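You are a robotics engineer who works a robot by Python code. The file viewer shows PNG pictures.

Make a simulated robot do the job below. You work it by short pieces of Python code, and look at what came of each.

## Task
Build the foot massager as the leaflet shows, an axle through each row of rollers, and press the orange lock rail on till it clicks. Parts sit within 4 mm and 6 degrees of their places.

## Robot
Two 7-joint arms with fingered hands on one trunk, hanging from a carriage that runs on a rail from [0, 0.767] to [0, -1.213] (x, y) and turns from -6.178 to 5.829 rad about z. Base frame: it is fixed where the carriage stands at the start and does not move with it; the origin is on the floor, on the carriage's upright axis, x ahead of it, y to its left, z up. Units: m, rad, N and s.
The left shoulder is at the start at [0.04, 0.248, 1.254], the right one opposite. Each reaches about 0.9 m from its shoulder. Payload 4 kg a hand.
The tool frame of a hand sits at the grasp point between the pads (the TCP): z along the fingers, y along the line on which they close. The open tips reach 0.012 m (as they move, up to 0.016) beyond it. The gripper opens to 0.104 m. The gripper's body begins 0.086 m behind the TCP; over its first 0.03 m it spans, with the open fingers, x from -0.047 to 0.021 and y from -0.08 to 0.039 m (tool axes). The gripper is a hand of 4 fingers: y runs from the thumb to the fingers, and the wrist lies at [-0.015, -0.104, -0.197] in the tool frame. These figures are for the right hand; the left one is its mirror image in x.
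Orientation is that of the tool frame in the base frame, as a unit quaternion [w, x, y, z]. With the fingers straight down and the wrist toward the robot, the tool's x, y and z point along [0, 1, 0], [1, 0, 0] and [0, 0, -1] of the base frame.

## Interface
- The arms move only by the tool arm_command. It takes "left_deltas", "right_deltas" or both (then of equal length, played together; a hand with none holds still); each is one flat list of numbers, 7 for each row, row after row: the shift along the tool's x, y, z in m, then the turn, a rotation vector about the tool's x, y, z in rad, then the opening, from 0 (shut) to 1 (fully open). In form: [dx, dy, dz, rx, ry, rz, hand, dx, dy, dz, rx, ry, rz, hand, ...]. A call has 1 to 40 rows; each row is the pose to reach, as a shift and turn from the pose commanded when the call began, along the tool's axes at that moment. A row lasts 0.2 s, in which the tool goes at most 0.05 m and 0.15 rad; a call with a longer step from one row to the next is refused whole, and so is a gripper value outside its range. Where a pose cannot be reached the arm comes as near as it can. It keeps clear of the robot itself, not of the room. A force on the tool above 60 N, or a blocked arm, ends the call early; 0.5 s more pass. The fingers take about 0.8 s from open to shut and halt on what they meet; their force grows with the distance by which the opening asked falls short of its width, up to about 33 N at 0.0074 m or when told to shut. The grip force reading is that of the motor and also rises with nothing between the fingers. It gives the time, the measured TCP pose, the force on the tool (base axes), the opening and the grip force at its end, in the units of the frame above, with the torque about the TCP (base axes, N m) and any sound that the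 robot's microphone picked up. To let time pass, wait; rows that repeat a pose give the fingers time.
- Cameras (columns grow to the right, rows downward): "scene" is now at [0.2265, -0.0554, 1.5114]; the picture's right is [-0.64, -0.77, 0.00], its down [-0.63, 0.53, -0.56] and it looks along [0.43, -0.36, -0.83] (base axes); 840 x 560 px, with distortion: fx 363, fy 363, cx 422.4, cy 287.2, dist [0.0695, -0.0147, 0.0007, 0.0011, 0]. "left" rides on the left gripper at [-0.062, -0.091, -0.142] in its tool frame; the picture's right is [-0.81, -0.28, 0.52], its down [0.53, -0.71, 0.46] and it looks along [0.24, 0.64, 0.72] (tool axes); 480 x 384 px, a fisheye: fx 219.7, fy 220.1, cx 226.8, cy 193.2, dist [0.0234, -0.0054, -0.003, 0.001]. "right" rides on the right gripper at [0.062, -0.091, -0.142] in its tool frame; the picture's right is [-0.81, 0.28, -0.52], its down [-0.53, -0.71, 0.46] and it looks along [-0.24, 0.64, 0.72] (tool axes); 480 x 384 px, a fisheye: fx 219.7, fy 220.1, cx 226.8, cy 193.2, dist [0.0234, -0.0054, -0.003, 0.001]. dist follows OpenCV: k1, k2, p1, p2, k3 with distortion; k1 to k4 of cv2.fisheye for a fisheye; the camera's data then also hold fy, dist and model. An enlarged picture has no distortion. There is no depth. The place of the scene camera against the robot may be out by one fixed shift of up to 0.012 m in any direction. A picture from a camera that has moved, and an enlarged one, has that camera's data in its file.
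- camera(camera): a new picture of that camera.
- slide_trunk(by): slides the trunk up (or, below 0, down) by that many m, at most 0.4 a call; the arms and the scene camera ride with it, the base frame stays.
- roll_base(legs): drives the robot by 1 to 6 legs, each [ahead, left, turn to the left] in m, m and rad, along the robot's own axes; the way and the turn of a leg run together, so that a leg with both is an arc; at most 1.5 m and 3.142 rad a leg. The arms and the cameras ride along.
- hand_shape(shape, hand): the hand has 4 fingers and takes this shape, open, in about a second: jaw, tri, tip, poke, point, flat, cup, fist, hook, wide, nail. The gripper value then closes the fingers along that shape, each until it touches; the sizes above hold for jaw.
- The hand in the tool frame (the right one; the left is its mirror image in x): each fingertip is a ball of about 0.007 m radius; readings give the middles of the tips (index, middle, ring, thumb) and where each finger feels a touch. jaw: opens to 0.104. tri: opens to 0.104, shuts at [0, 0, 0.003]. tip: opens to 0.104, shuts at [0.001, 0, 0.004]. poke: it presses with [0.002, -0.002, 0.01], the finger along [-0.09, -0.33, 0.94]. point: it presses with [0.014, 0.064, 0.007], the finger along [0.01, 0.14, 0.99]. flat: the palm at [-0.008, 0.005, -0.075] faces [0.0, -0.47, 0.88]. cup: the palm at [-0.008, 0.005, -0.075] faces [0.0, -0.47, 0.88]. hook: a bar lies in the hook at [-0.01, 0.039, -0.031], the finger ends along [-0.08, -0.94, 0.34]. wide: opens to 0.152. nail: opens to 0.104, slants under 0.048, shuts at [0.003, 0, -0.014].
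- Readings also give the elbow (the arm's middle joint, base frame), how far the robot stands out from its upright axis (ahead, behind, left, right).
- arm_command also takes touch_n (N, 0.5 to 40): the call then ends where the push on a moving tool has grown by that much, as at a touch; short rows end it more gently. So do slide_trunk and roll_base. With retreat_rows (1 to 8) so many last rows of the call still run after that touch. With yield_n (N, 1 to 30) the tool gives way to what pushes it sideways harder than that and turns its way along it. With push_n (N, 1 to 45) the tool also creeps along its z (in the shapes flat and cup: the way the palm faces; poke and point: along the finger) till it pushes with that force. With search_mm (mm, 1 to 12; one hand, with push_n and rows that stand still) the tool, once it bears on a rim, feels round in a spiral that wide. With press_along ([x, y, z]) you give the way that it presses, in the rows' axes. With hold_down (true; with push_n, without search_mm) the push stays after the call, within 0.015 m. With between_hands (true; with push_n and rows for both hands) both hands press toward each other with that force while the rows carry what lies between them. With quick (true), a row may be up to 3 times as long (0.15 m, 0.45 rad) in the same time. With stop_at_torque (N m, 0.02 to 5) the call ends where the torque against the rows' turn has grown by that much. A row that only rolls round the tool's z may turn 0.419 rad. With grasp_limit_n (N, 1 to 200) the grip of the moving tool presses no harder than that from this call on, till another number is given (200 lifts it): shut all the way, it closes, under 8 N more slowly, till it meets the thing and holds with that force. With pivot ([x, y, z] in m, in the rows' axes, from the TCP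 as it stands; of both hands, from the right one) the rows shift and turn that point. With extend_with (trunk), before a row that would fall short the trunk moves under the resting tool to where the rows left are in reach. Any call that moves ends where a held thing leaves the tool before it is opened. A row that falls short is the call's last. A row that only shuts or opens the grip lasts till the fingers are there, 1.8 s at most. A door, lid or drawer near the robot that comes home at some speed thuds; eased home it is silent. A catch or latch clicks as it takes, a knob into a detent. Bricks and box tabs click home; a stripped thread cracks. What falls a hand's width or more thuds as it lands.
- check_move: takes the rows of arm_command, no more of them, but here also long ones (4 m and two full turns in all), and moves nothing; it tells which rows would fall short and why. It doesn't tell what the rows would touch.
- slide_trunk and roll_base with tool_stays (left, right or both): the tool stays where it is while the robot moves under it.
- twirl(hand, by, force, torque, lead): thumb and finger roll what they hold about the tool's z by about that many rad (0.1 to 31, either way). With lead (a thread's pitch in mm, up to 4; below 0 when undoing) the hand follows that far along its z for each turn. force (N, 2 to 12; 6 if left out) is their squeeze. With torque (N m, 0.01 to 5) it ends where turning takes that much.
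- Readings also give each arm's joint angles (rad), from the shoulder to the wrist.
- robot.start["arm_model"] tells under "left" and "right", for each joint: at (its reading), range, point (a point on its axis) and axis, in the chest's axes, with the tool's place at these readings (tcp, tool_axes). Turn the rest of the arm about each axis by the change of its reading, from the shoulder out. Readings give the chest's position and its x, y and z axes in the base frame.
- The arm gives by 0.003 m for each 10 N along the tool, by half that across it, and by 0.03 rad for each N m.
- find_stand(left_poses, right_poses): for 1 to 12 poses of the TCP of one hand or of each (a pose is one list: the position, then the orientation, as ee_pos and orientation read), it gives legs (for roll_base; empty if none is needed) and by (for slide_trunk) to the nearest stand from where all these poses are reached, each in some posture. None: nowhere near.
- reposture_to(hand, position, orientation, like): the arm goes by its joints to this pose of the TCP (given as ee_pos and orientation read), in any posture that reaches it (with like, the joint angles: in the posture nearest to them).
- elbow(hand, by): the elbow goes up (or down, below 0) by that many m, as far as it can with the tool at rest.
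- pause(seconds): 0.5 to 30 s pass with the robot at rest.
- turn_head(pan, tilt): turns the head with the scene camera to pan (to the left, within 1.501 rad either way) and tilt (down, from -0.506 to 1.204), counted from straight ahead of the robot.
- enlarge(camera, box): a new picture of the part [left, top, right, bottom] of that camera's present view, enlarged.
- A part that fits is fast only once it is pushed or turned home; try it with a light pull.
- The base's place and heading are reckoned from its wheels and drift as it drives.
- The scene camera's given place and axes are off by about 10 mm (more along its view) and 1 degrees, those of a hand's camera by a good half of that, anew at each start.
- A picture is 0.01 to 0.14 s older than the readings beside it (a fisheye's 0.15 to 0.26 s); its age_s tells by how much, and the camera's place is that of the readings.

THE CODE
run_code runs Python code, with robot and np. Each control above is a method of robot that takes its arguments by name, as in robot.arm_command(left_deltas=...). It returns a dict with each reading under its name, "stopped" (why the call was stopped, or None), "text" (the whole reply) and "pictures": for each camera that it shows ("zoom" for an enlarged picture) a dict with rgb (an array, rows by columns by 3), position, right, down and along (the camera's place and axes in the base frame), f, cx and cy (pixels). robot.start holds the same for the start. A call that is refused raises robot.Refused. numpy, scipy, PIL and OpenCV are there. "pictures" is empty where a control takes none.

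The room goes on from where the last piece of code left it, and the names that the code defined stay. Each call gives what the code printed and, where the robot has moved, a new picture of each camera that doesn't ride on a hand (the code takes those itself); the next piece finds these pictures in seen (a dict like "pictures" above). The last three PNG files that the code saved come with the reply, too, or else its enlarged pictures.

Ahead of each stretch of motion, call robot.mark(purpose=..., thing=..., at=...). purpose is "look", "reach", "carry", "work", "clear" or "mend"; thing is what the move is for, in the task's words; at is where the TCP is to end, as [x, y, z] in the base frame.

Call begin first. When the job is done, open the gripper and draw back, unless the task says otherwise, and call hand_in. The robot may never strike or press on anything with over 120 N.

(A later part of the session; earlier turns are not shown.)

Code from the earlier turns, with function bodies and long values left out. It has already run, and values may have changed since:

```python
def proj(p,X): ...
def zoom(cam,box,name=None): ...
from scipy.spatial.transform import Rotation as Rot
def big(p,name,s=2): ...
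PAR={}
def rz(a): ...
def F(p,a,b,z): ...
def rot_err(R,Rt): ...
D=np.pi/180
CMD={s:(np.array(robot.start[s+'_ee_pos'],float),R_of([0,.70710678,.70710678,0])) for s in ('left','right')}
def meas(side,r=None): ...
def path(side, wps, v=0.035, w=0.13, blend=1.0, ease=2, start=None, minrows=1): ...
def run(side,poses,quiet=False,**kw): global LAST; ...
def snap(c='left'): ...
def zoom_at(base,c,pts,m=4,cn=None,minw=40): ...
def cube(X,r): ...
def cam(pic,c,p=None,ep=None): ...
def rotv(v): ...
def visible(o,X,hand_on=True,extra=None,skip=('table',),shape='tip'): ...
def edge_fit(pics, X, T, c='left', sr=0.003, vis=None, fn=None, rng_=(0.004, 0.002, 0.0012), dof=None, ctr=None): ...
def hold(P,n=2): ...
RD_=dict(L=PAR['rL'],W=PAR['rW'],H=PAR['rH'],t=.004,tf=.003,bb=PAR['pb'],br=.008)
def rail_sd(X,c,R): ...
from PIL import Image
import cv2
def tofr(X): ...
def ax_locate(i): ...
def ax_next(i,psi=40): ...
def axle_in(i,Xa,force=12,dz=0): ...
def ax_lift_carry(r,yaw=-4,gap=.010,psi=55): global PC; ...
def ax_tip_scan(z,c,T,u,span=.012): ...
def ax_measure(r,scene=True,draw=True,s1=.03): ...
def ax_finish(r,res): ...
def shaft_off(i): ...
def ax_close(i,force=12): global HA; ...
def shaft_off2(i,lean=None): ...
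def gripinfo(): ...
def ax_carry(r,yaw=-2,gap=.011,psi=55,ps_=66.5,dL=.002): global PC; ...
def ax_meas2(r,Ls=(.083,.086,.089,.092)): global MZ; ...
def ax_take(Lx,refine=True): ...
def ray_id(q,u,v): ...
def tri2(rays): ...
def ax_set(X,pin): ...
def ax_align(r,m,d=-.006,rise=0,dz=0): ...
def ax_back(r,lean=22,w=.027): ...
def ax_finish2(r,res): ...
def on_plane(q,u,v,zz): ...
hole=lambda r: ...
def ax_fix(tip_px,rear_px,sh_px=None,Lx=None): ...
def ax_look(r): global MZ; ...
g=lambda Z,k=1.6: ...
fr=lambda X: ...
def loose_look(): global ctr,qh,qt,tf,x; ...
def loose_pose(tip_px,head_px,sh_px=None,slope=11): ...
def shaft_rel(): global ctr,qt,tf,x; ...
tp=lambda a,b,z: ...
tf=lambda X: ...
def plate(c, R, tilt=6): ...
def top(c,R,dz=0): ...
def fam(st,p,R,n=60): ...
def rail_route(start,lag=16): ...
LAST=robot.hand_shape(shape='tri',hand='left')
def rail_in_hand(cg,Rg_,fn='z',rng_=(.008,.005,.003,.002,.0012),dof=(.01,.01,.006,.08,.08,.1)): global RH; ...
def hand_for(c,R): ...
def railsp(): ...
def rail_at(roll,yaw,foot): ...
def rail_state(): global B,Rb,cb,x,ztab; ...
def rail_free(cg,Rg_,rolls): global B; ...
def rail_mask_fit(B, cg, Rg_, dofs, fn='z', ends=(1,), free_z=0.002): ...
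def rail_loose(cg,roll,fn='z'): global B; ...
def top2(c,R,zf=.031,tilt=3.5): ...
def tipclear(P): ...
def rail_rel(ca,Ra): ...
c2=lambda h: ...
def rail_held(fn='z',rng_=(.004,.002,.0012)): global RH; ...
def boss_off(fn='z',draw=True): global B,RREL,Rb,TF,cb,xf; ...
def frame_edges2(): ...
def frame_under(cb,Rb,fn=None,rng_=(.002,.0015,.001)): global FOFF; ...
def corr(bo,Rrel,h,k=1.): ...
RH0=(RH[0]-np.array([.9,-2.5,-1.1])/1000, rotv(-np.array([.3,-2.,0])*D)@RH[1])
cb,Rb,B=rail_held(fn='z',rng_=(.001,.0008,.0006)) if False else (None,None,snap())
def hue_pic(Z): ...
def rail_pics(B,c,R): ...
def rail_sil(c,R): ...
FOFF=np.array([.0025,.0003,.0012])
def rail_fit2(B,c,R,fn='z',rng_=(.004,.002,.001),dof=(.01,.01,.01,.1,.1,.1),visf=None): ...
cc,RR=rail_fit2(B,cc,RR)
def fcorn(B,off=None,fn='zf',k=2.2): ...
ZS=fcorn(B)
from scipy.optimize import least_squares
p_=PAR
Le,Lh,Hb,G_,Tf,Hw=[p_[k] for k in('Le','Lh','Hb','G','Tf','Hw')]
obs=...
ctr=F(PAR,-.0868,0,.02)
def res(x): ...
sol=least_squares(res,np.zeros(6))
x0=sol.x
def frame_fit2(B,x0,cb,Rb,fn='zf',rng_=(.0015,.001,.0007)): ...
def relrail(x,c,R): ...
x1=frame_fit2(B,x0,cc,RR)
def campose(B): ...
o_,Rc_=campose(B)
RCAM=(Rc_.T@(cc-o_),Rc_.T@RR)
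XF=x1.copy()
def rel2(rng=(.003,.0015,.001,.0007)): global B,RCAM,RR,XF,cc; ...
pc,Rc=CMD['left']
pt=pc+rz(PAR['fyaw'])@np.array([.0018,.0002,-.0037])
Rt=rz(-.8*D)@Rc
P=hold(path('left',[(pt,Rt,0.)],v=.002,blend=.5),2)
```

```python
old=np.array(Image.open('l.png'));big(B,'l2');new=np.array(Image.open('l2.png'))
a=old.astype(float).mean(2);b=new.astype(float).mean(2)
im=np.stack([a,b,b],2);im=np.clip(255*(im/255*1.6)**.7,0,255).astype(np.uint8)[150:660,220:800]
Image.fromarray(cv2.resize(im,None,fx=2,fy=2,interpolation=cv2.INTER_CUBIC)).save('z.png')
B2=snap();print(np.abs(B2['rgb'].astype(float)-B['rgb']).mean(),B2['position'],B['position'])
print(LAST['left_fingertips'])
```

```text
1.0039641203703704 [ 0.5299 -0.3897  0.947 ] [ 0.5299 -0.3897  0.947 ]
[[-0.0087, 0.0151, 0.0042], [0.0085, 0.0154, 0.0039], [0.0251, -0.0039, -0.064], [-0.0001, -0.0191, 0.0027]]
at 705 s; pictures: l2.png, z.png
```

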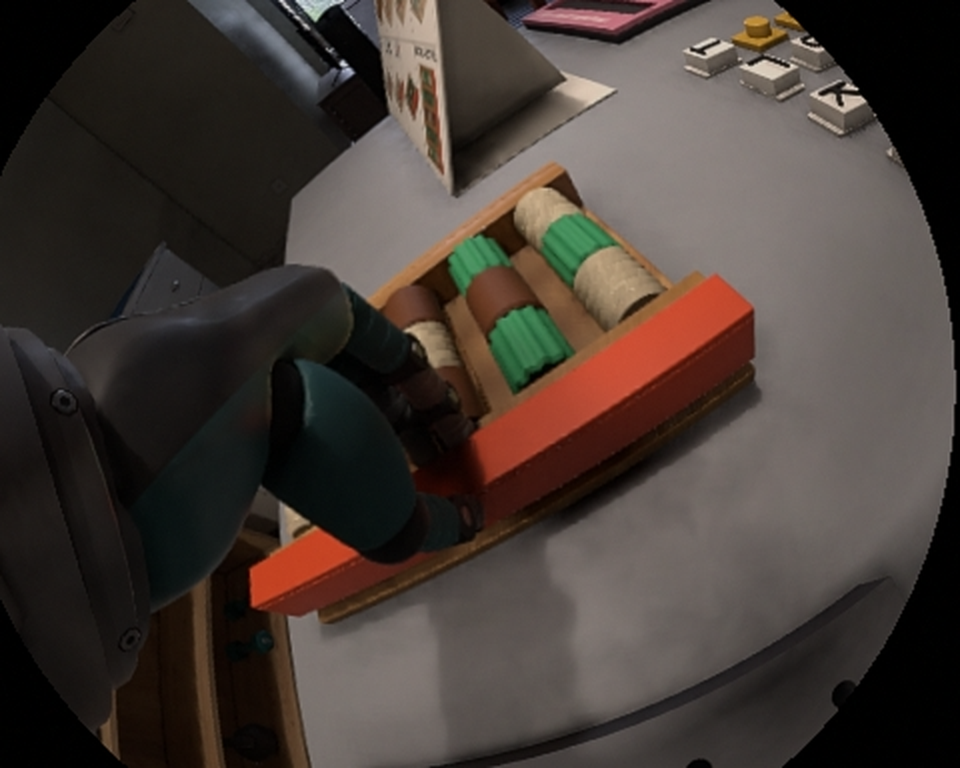

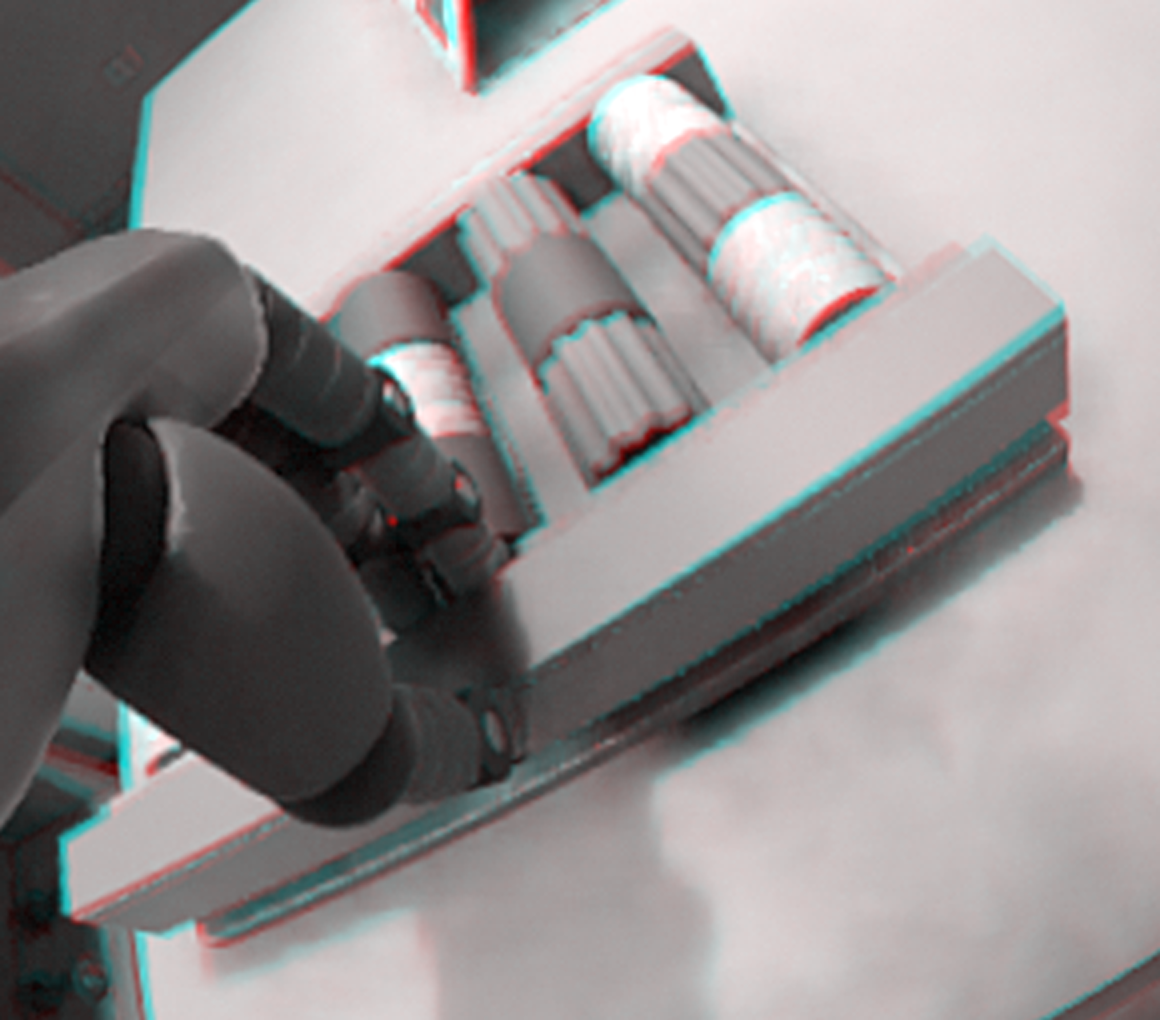

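```python
print([l for l in LAST['text'].split('\n') if 'force' in l or 'torque' in l or 'sound' in l])
def corner_tiles(B,off,fn='zf',k=2.0):
    global ZS
    ZS=[];ims=[]
    for ctr_,h in (((-.095,Lh,.006),.018),((-.095,-Lh,.006),.018),((-.066,Lh,.04),.018),((.07,-Lh,.03),.022),((-.066,-Lh,.04),.018),((.07,0.,.04),.03)):
        Z=zoom_at(B,'left',cube(F(PAR,*ctr_)+off,h),m=0,minw=24);ZS.append(Z);im=g(Z,k if ctr_[0]<-.09 else 1.2).copy()
        for t in range(0,480,40): im[t,:6]=im[:6,t]=(0,255,255)
        ims.append(im)
    Image.fromarray(np.vstack([np.hstack(ims[:3]),np.hstack(ims[3:])])).save(fn+'.png')
corner_tiles(B,np.zeros(3))
```

```text
['left_wrist_force: [0.6, 0.4, 0.5]', 'left_mean force: [0.24, 0.1, -0.64]', 'left_torque: [0.0, -0.03, 0.0]', 'left_finger_force: 8.5', 'right_wrist_force: [0.5, 1.7, -1.2]', 'right_mean force: [-0.31, -0.07, 0.15]', 'right_torque: [-0.01, 0.0, 0.01]', 'right_finger_force: 0.0']
at 705 s; pictures: zf.png
```

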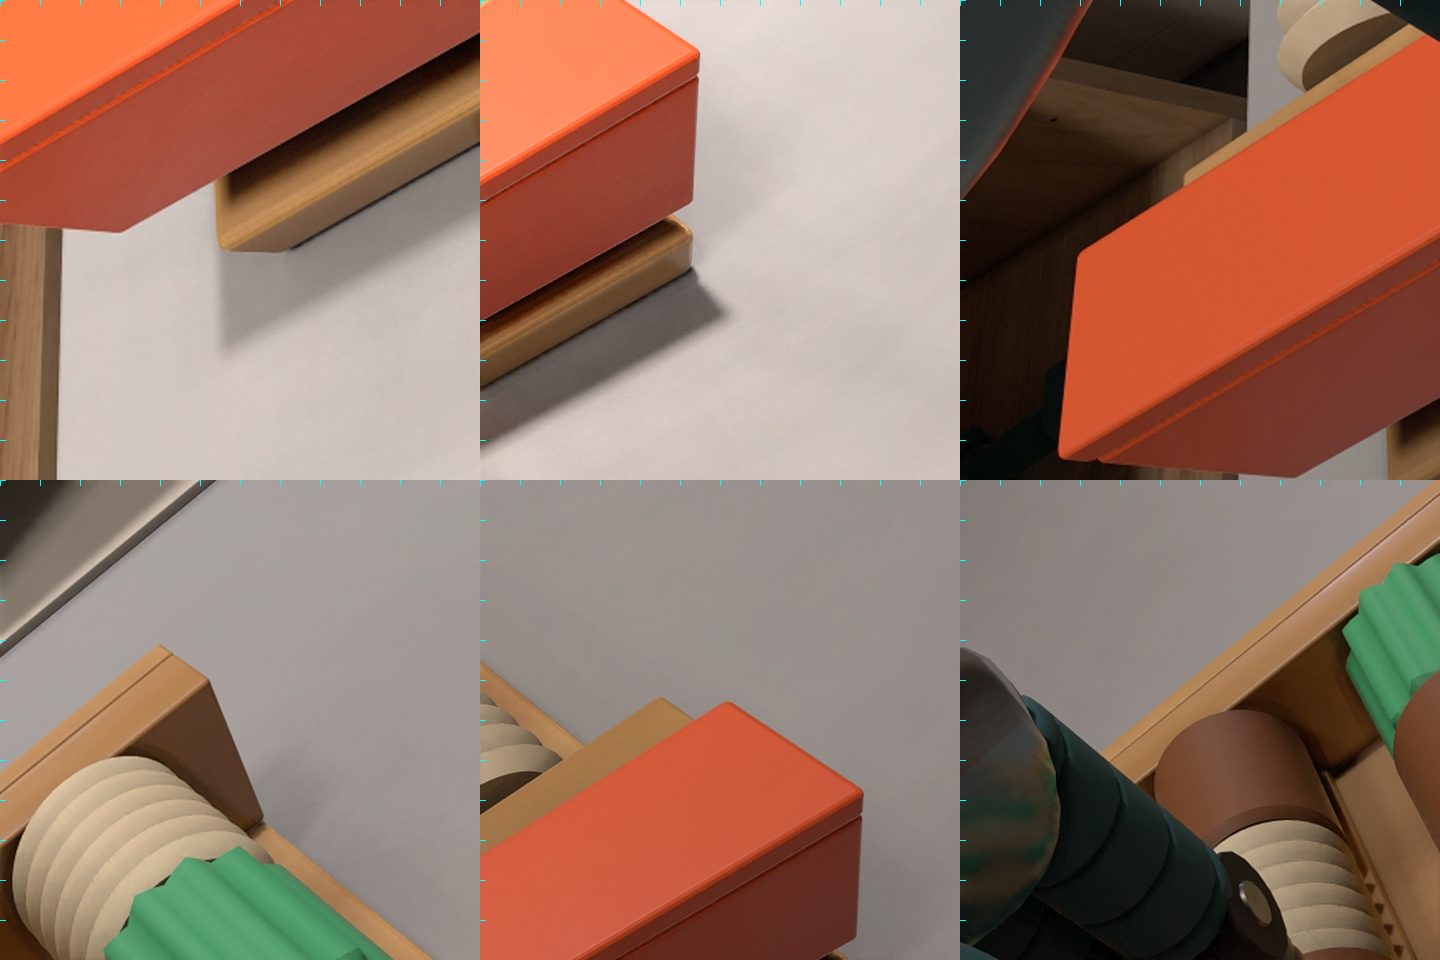

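```python
obs=[(0,(-Le,Lh,Hb),(218,250)),(0,(-Le,Lh,0),(288,252)),(1,(-Le,-Lh,Hb),(213,231)),(1,(-Le,-Lh,0),(211,269)),(2,(-G_,Lh,Hw),(225,174)),(3,(G_+Tf,-Lh,Hw),(161,164)),(3,(G_,-Lh,Hw),(210,200)),(3,(G_,-Lh,Hb),(264,341)),(4,(-G_,-Lh,Hw),(181,216))]
ctr=F(PAR,-.0868,0,.02)
sol=least_squares(res,np.zeros(6));x0=sol.x;print((x0[:3]*1000).round(1),(x0[3:]/D).round(2),res(x0).round(1))
relrail(x0,cc,RR)
XF=frame_fit2(B,x0,cc,RR,rng_=(.001,.0007));relrail(XF,cc,RR)
p,R=meas('left');print('rail in tool',R.T@(cc-p)*1000,(Rot.from_matrix(R.T@RR@np.diag([-1,1,-1])).as_rotvec()/D).round(1),'old',RH0[0]*1000,(Rot.from_matrix(RH0[1]@np.diag([-1,1,-1])).as_rotvec()/D).round(1))
```

```text
[ 3.1 -0.9 -0.3] [ 0.26 -0.56  0.32] [-0.1  0.  -0.2 -0.1  0.3 -0.   0.  -0.2  0.3 -0.2 -0.4  0.  -0.1  0.
  0.1 -0.   0.1  0.4]
boss from pin (+y one, -y one): [[0.5, 1.7, 13.2], [-1.5, 1.8, 11.8]] turn (world xyz) [ 0.48  2.32 -0.74]
frame at [ 3.  -0.8 -0.1] turn [ 0.08 -0.4   0.29] sd [0.3 0.6 0.5] [0.3 0.2 0.2] 160 0.04
frame at [ 3.  -0.7 -0.1] turn [ 0.03 -0.36  0.27] sd [0.3 0.6 0.5] [0.3 0.2 0.2] 160 0.07
boss from pin (+y one, -y one): [[0.5, 1.4, 13.3], [-1.4, 1.5, 11.3]] turn (world xyz) [ 0.71  2.12 -0.69]
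rail in tool [ 1.12307122 -1.88326037 33.51762698] [ 3.  -0.4 -0.3] old [ 0.92855386 -1.34207454 33.90472254] [ 1.3 -1.3 -0.3]
at 705 s; pictures: zf.png
```

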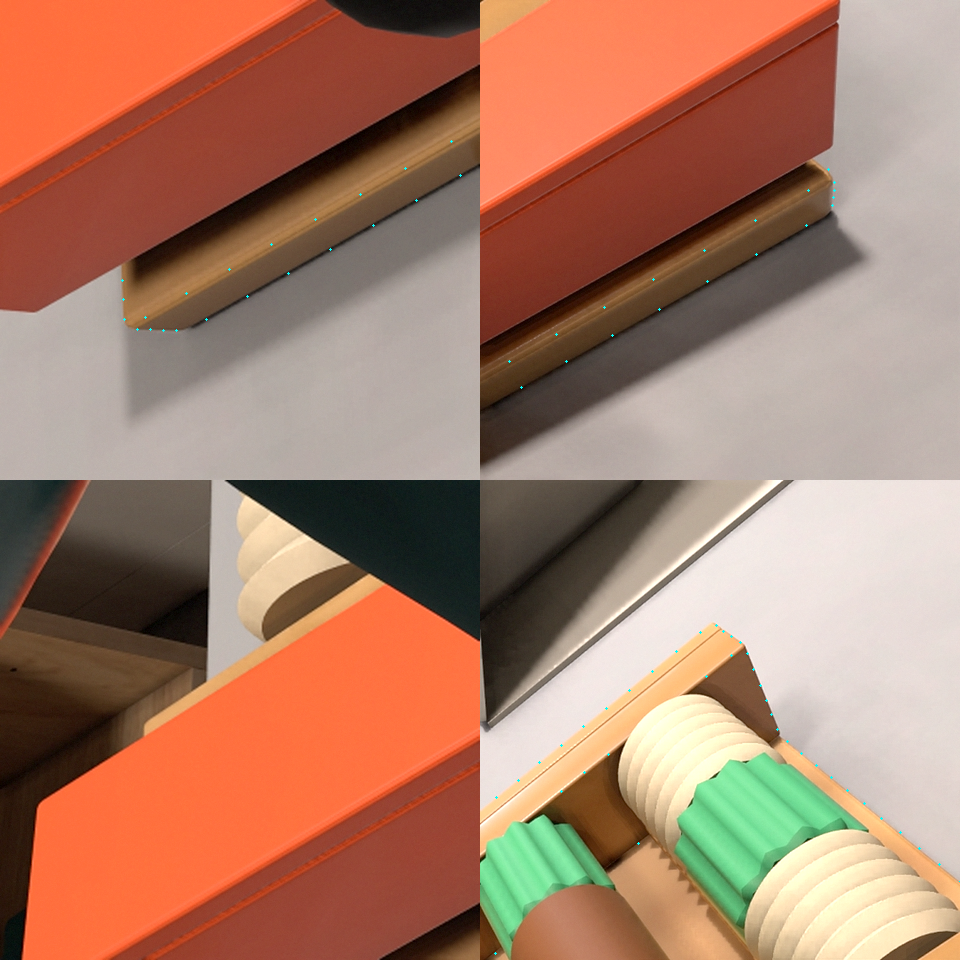

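```python
pc,Rc=CMD['left'];p1=pc+rz(PAR['fyaw'])@np.array([.0004,-.0010,-.0005]);Rt=rz(.35*D)@Rc;pt=p1+[0,0,-.0045]
robot.mark(purpose='carry',thing='orange lock rail',at=pt.tolist())
P=hold(path('left',[(p1,Rt,0.),(pt,Rt,0.)],v=.001,blend=.5),2);print(len(P))
run('left',P,touch_n=3)
print([l for l in LAST['text'].split('\n') if 'left' in l and ('force' in l or 'torque' in l or 'tips' in l)])
old=B
B=snap();o_,Rc_=campose(B);cc,RR=rail_fit2(B,o_+Rc_@RCAM[0],Rc_@RCAM[1]);RCAM=(Rc_.T@(cc-o_),Rc_.T@RR)
corner_tiles(B,np.zeros(3))
```

```text
9
!! ended short stopped in row 7 (left hand): the force on the tool changed by as much as was asked; the commanded pose now lies on the row's line, as far along as the tool got [-1.1 -1.6  4.7]
t706.9 stop=stopped in row 7 (left hand): the force on the tool changed by as much as was asked; the commanded pose now lies on the row's line, as far along as the tool got pos=[ 0.6224 -0.3238  0.8065] err=[0. 0. 0.] rerr=[0. 0. 0.] F=[-0.2, -0.6, 1.4] w=0.0187 g=7.7 q=[2.491, 1.237, 1.323, 2.112, 2.365, 1.196, 0.901] el=[0.5661, -0.5797, 1.2244] chest=[-0.0002, -0.5166, 1.1586]
    ['left_touch: [[-0.0097, 0.011, 0.0061], [0.0086, 0.0106, 0.0047], -, [0.0001, -0.0144, 0.002]]', "left joints allow a turn about the tool's z of: [6.283, -2.269]", "stopped in row 7 (left hand): the force on the tool changed by as much as was asked; the commanded pose now lies on the row's line, as far along as the tool got"]
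['left_wrist_force: [-0.2, -0.6, 1.4]', 'left_torque: [0.01, -0.06, 0.01]', 'left_finger_force: 7.7', 'left_fingertips: [[-0.0079, 0.0147, 0.0045], [0.0085, 0.0154, 0.0039], [0.0251, -0.0039, -0.064], [0.0004, -0.0197, 0.0023]]', "stopped in row 7 (left hand): the force on the tool changed by as much as was asked; the commanded pose now lies on the row's line, as far along as the tool got"]
rail shift [-0.1  0.4 -0. ] turn [ 0.74  0.07 -0.65] sd [0.3 0.8 0.7] [0.6 0.9 0.4] 134 0.1
rail shift [-0.  0.  0.] turn [-0.02 -0.01 -0.01] sd [0.3 0.8 0.7] [0.6 0.9 0.3] 134 0.1
at 707 s; pictures: scene, z.png, zf.png
```

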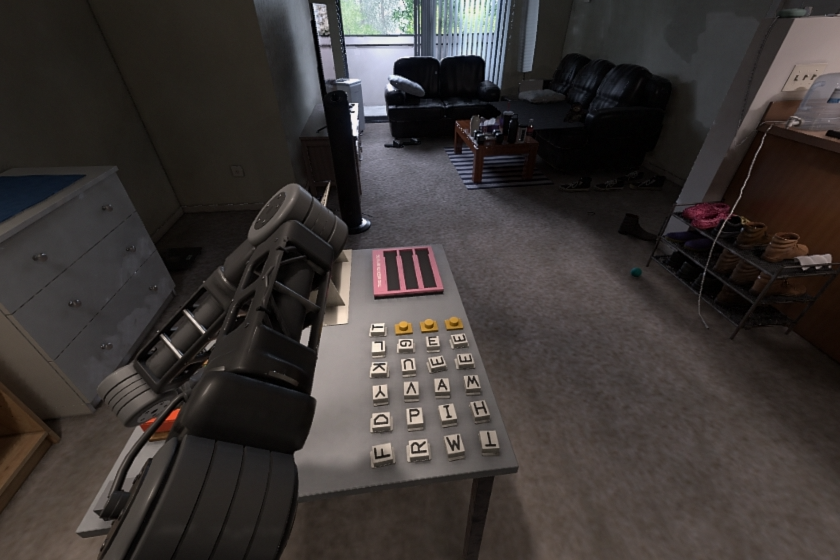

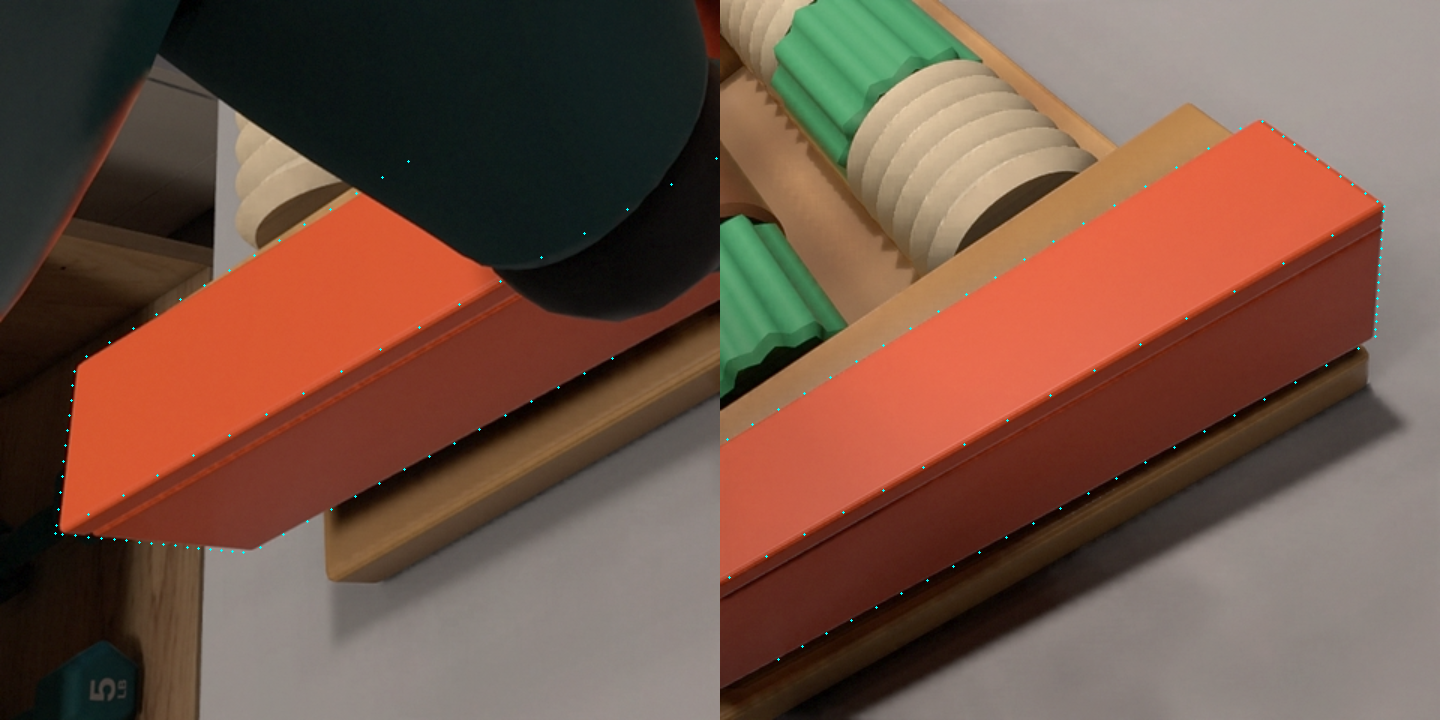

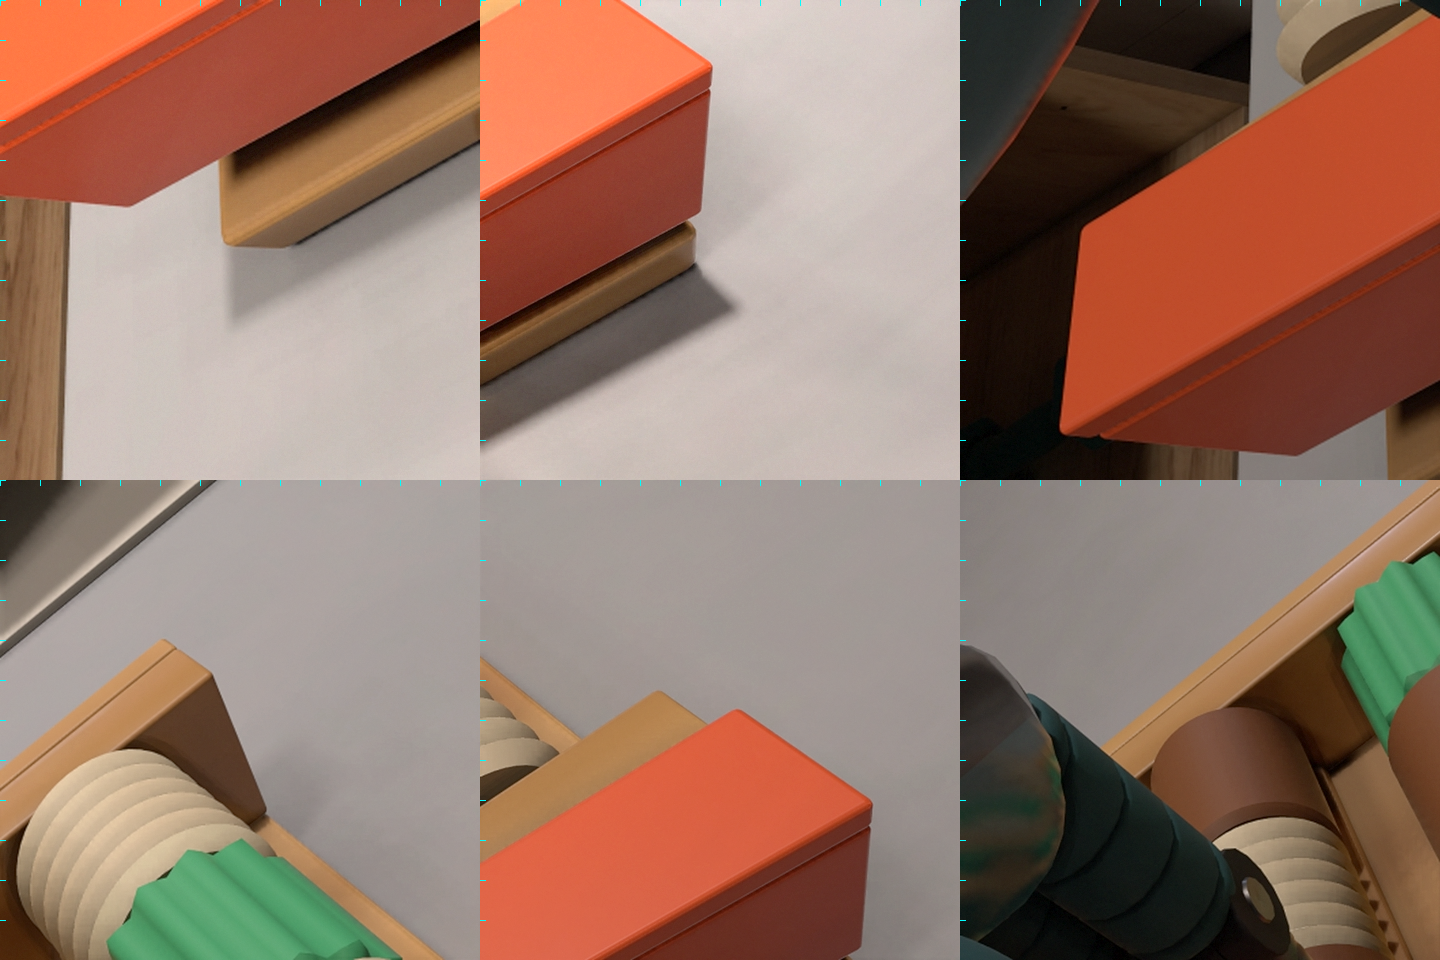

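```python
obs=[(0,(-Le,Lh,Hb),(222,245)),(0,(-Le,Lh,0),(293,248)),(1,(-Le,-Lh,Hb),(217,227)),(1,(-Le,-Lh,0),(215,265)),(3,(G_+Tf,-Lh,Hw),(164,158)),(3,(G_,-Lh,Hw),(214,194)),(3,(G_,-Lh,Hb),(267,334)),(4,(-G_,-Lh,Hw),(178,209))]
ctr=F(PAR,-.0868,0,.02)
sol=least_squares(res,np.zeros(6));x0=sol.x;print((x0[:3]*1000).round(1),(x0[3:]/D).round(2),res(x0).round(1))
relrail(x0,cc,RR)
XF=frame_fit2(B,x0,cc,RR,rng_=(.001,.0007),fn=None);relrail(XF,cc,RR)
big(B,'l');Z=zoom('left',[190,190,260,260]);Image.fromarray(cv2.resize(g(Z,3.5),None,fx=2,fy=2)).save('z.png')
```

```text
[ 3.4 -0.8  0.5] [ 0.06 -0.48  0.21] [ 0.1  0.  -0.2 -0.2  0.2 -0.   0.  -0.2 -0.2  0.1 -0.3 -0.   0.3  0.
  0.1  0.3]
boss from pin (+y one, -y one): [[2.1, 0.9, 12.4], [-1.5, 1.1, 8.7]] turn (world xyz) [ 1.35  2.13 -1.28]
frame at [ 3.3 -0.8  0.6] turn [ 0.01 -0.41  0.24] sd [0.2 0.6 0.5] [0.3 0.2 0.2] 162 0.07
frame at [ 3.3 -0.8  0.7] turn [-0.01 -0.39  0.25] sd [0.2 0.6 0.5] [0.3 0.2 0.2] 162 0.07
boss from pin (+y one, -y one): [[2.2, 0.9, 12.4], [-1.5, 1.0, 8.4]] turn (world xyz) [ 1.42  2.05 -1.31]
at 707 s; pictures: l.png, z.png
```

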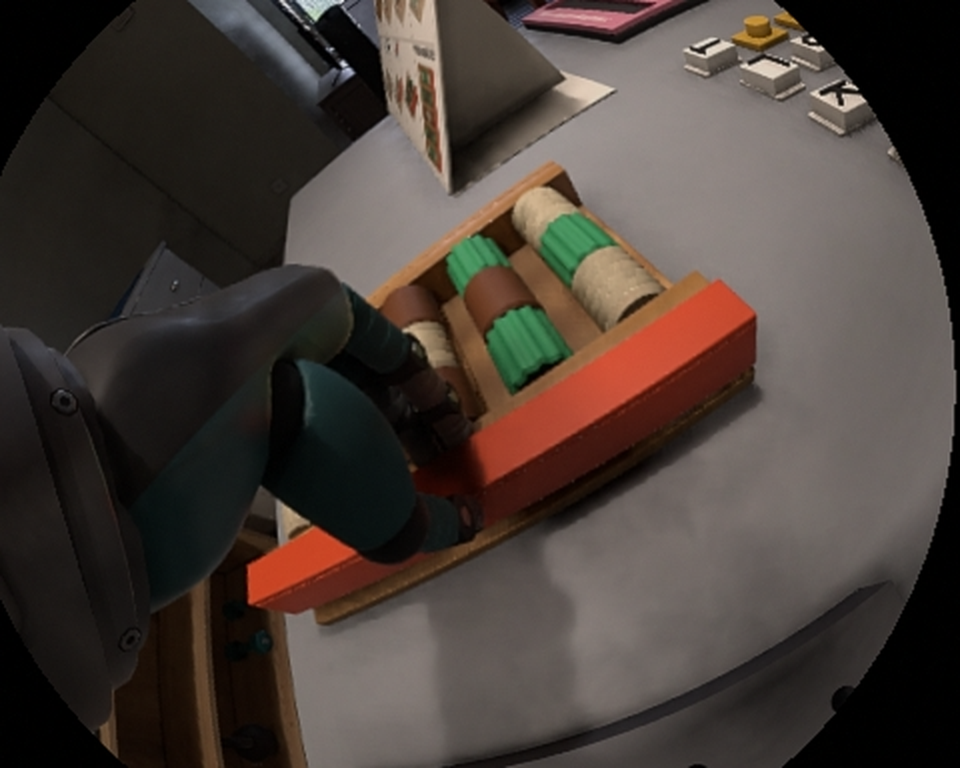

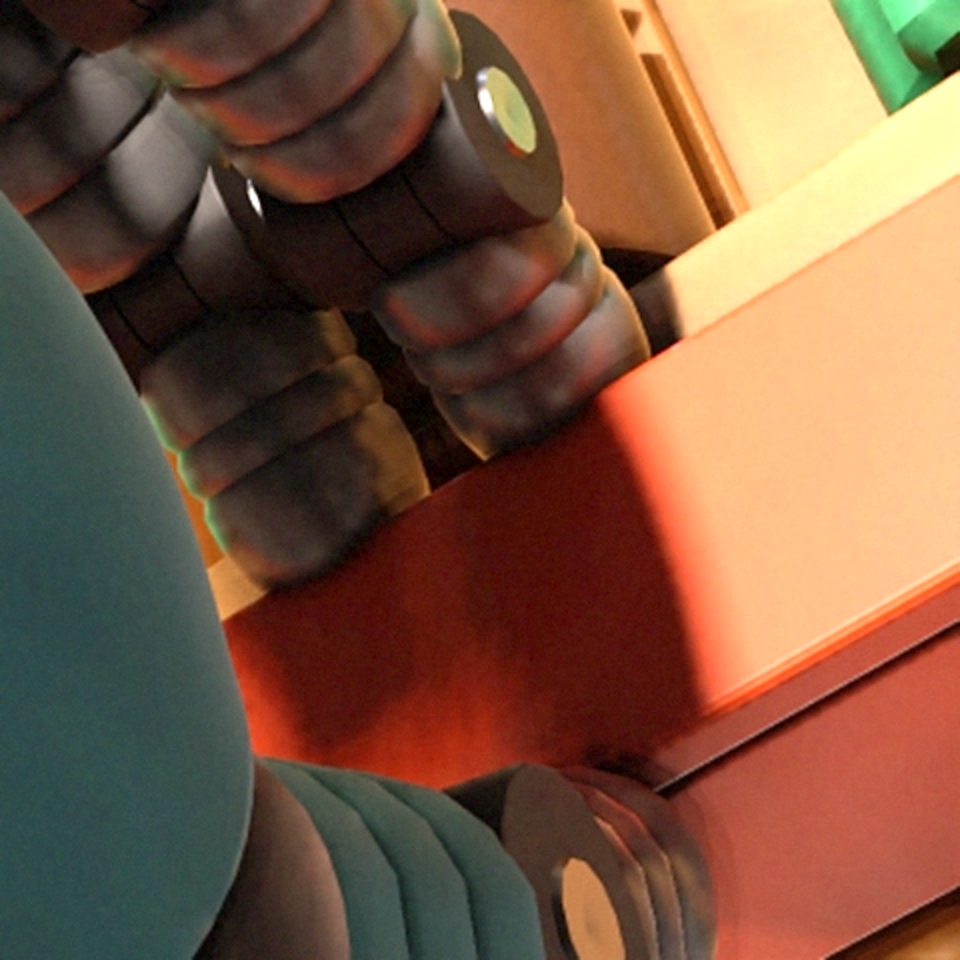

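```python
import os,glob,time
def walk(o,n,d=0):
    if isinstance(o,dict):
        if 'rgb' in o and 'position' in o: yield n,o;return
        if d<3:
            for k,v in list(o.items()): yield from walk(v,f'{n}[{k!r}]',d+1)
    elif isinstance(o,(list,tuple)) and d<3 and len(o)<200:
        for i,v in enumerate(o): yield from walk(v,f'{n}[{i}]',d+1)
ALLP={}
for k,v in list(globals().items()):
    if k.startswith('_') or k in('ALLP',):continue
    for n,o in walk(v,k): ALLP.setdefault(id(o),(n,o))
for n,o in ALLP.values(): print(n,o['rgb'].shape[:2],np.round(o['position'],2),round(o['f']),end=' | ')
print(sorted(glob.glob('*.png')))
```

```text
seen['scene'] (560, 840) [ 0.11 -0.69  1.45] 363 | L0 (384, 480) [ 0.37 -0.11  1.18] 220 | S0 (560, 840) [ 0.23 -0.06  1.51] 363 | ZL (480, 480) [ 0.37 -0.11  1.18] 418 | ZR (480, 480) [ 0.25 -0.39  1.11] 604 | ZS[0] (480, 480) [ 0.53 -0.39  0.95] 1752 | ZS[1] (480, 480) [ 0.53 -0.39  0.95] 1098 | ZS[2] (480, 480) [ 0.53 -0.39  0.95] 1741 | ZS[3] (480, 480) [ 0.53 -0.39  0.95] 1401 | ZS[4] (480, 480) [ 0.53 -0.39  0.95] 1087 | ZS[5] (480, 480) [ 0.53 -0.39  0.95] 1250 | c (384, 480) [ 0.62 -0.31  0.94] 220 | ZT (564, 840) [ 0.23 -0.06  1.51] 1381 | z (480, 480) [ 0.6  -0.41  0.94] 854 | ZF (564, 840) [ 0.23 -0.06  1.51] 1919 | ZA (564, 840) [ 0.23 -0.06  1.51] 1673 | ZRl (564, 840) [ 0.23 -0.06  1.51] 2738 | ZR2 (480, 480) [ 0.25 -0.39  1.11] 1584 | ZL2 (480, 480) [ 0.37 -0.11  1.18] 677 | ZL3 (480, 480) [ 0.37 -0.11  1.18] 1045 | ZR3 (480, 480) [ 0.25 -0.39  1.11] 1077 | ZR4 (480, 480) [ 0.25 -0.39  1.11] 1297 | ZL4 (480, 480) [ 0.37 -0.11  1.18] 609 | ZS5 (564, 840) [ 0.23 -0.06  1.51] 2178 | ZL5 (480, 480) [ 0.37 -0.11  1.18] 956 | ZR5 (480, 480) [ 0.25 -0.39  1.11] 998 | OBS[32][0] (480, 480) [ 0.7  -0.18  1.18] 585 | OBS[48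][0] (480, 480) [ 0.7  -0.18  1.04] 663 | OBS[62][0] (480, 480) [ 0.8  -0.43  0.92] 1435 | OBS[63][0] (480, 480) [ 0.8  -0.43  0.92] 578 | OBS[64][0] (480, 480) [ 0.8  -0.43  0.92] 677 | OBS[65][0] (480, 480) [ 0.78 -0.16  0.9 ] 1170 | c5 (480, 480) [ 0.36 -0.11  1.18] 956 | c3 (480, 480) [0.97 0.02 1.03] 1237 | Za (480, 480) [ 0.37 -0.11  1.18] 457 | Zb (480, 480) [ 0.25 -0.39  1.11] 988 | Zc (564, 840) [ 0.23 -0.06  1.51] 2169 | cS (560, 840) [ 0.22 -0.05  1.53] 363 | S1 (560, 840) [ 0.17 -0.1   1.53] 363 | Zq (564, 840) [ 0.17 -0.1   1.53] 708 | LA (384, 480) [ 0.7  -0.18  1.18] 220 | LB (384, 480) [ 0.7  -0.18  1.04] 220 | LC (384, 480) [ 0.76 -0.13  0.94] 220 | ZD (480, 480) [ 0.88 -0.25  0.9 ] 677 | LE (384, 480) [ 0.8  -0.43  0.92] 220 | LF (384, 480) [ 0.81 -0.43  0.87] 220 | ZF2 (480, 480) [ 0.81 -0.43  0.87] 558 | B (384, 480) [ 0.53 -0.39  0.95] 220 | z2 (480, 480) [ 0.82 -0.54  0.91] 1791 | cq (564, 840) [ 0.1  -0.68  1.47] 4781 | ZRa (480, 480) [ 0.69 -0.6   1.01] 740 | Zt (480, 480) [ 0.66 -0.3   0.94] 813 | zs (564, 840) [ 0.11 -0.44  1.47] 3983 | Zu (480, 480) [ 0.69 -0.6   1.01] 912 | Zr (480, 480) [ 0.72 -0.12  0.95] 630 | Zr2 (480, 480) [ 0.89 -0.38  0.86] 1252 | out[1] (384, 480) [ 0.7  -0.3   0.94] 220 | S (560, 840) [ 0.11 -0.69  1.45] 363 | M['zs'] (564, 840) [ 0.1  -0.44  1.47] 4816 | M['z'] (480, 480) [ 0.63 -0.36  0.94] 830 | B_A (384, 480) [ 0.81 -0.11  0.96] 220 | B_R (384, 480) [0.81 0.09 0.96] 220 | Z (480, 480) [ 0.53 -0.39  0.95] 1450 | Sc (384, 480) [-0.14 -0.44  0.91] 220 | Sx (560, 840) [ 0.11 -0.24  1.31] 363 | Zz (480, 480) [ 0.46 -0.61  0.89] 677 | old (384, 480) [ 0.53 -0.39  0.95] 220 | Zs (564, 840) [ 0.11 -0.44  1.45] 2804 | Z2 (480, 480) [ 0.64 -0.3   0.88] 1435 | Zs2 (564, 840) [ 0.11 -0.44  1.45] 2804 | Z1 (480, 480) [ 0.64 -0.3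   0.88] 1435 | cs_ (564, 840) [ 0.1  -1.02  1.35] 1617 | Rr_ (384, 480) [-0.14 -0.65  0.93] 220 | cr (384, 480) [-0.14 -0.66  0.92] 220 | pics[0] (480, 480) [ 0.53 -0.39  0.95] 665 | pics[1] (480, 480) [ 0.53 -0.39  0.95] 1192 | pics[2] (480, 480) [ 0.53 -0.39  0.95] 944 | MZ['z'] (480, 480) [ 0.62 -0.31  0.94] 810 | Z1b (480, 480) [ 0.64 -0.3   0.88] 1476 | Z2b (480, 480) [ 0.64 -0.3   0.88] 1476 | M1['zs'] (564, 840) [ 0.1  -0.44  1.47] 4711 | M1['z'] (480, 480) [ 0.6  -0.3   0.94] 846 | Zh (480, 480) [ 0.66 -0.3   0.94] 486 | qt (480, 480) [ 0.57 -0.29  0.92] 734 | qh (480, 480) [ 0.65 -0.3   0.92] 721 | B2 (384, 480) [ 0.53 -0.39  0.95] 220 | ['L0.png', 'R0.png', 'ZA.png', 'ZF.png', 'ZL.png', 'ZR.png', 'ZRl.png', 'ZS.png', 'a.png', 'b.png', 'c.png', 'f.png', 'h3.png', 'h4.png', 'h5.png', 'l.png', 'l0.png', 'l2.png', 'pm.png', 'r.png', 'rf.png', 's.png', 's0.png', 't.png', 'w.png', 'z.png', 'z0.png', 'z1.png', 'z12.png', 'z16.png', 'z2.png', 'z20.png', 'z24.png', 'z6.png', 'z9.png', 'zf.png', 'zm.png', 'zp.png', 'zs.png']
at 707 s; pictures: none, as the robot has not moved
```

```python
names=['Zt','Zu','Zz','Z1','Z2','Z1b','Z2b','Zh','qt','qh','ZRa','z']
def tile(lst,fn,k=1.6,nc=3):
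    ims=[]
    for n,o in lst:
        im=cv2.resize(g(o,k) if isinstance(o,dict) else o,(480,480)).copy();cv2.putText(im,n,(5,20),0,.6,(0,255,255),2);ims.append(im)
    while len(ims)%nc: ims.append(ims[0]*0)
    Image.fromarray(np.vstack([np.hstack(ims[i:i+nc]) for i in range(0,len(ims),nc)])).save(fn+'.png')
G=globals();tile([(n,G[n]) for n in names],'t1',nc=4)
tile([(n,np.array(Image.open(n+'.png').convert('RGB'))) for n in ['a','b','c','f','h3','h4','h5','pm','r','rf','t','w']],'t2',nc=4)
```

```text
at 707 s; pictures: t1.png, t2.png
```

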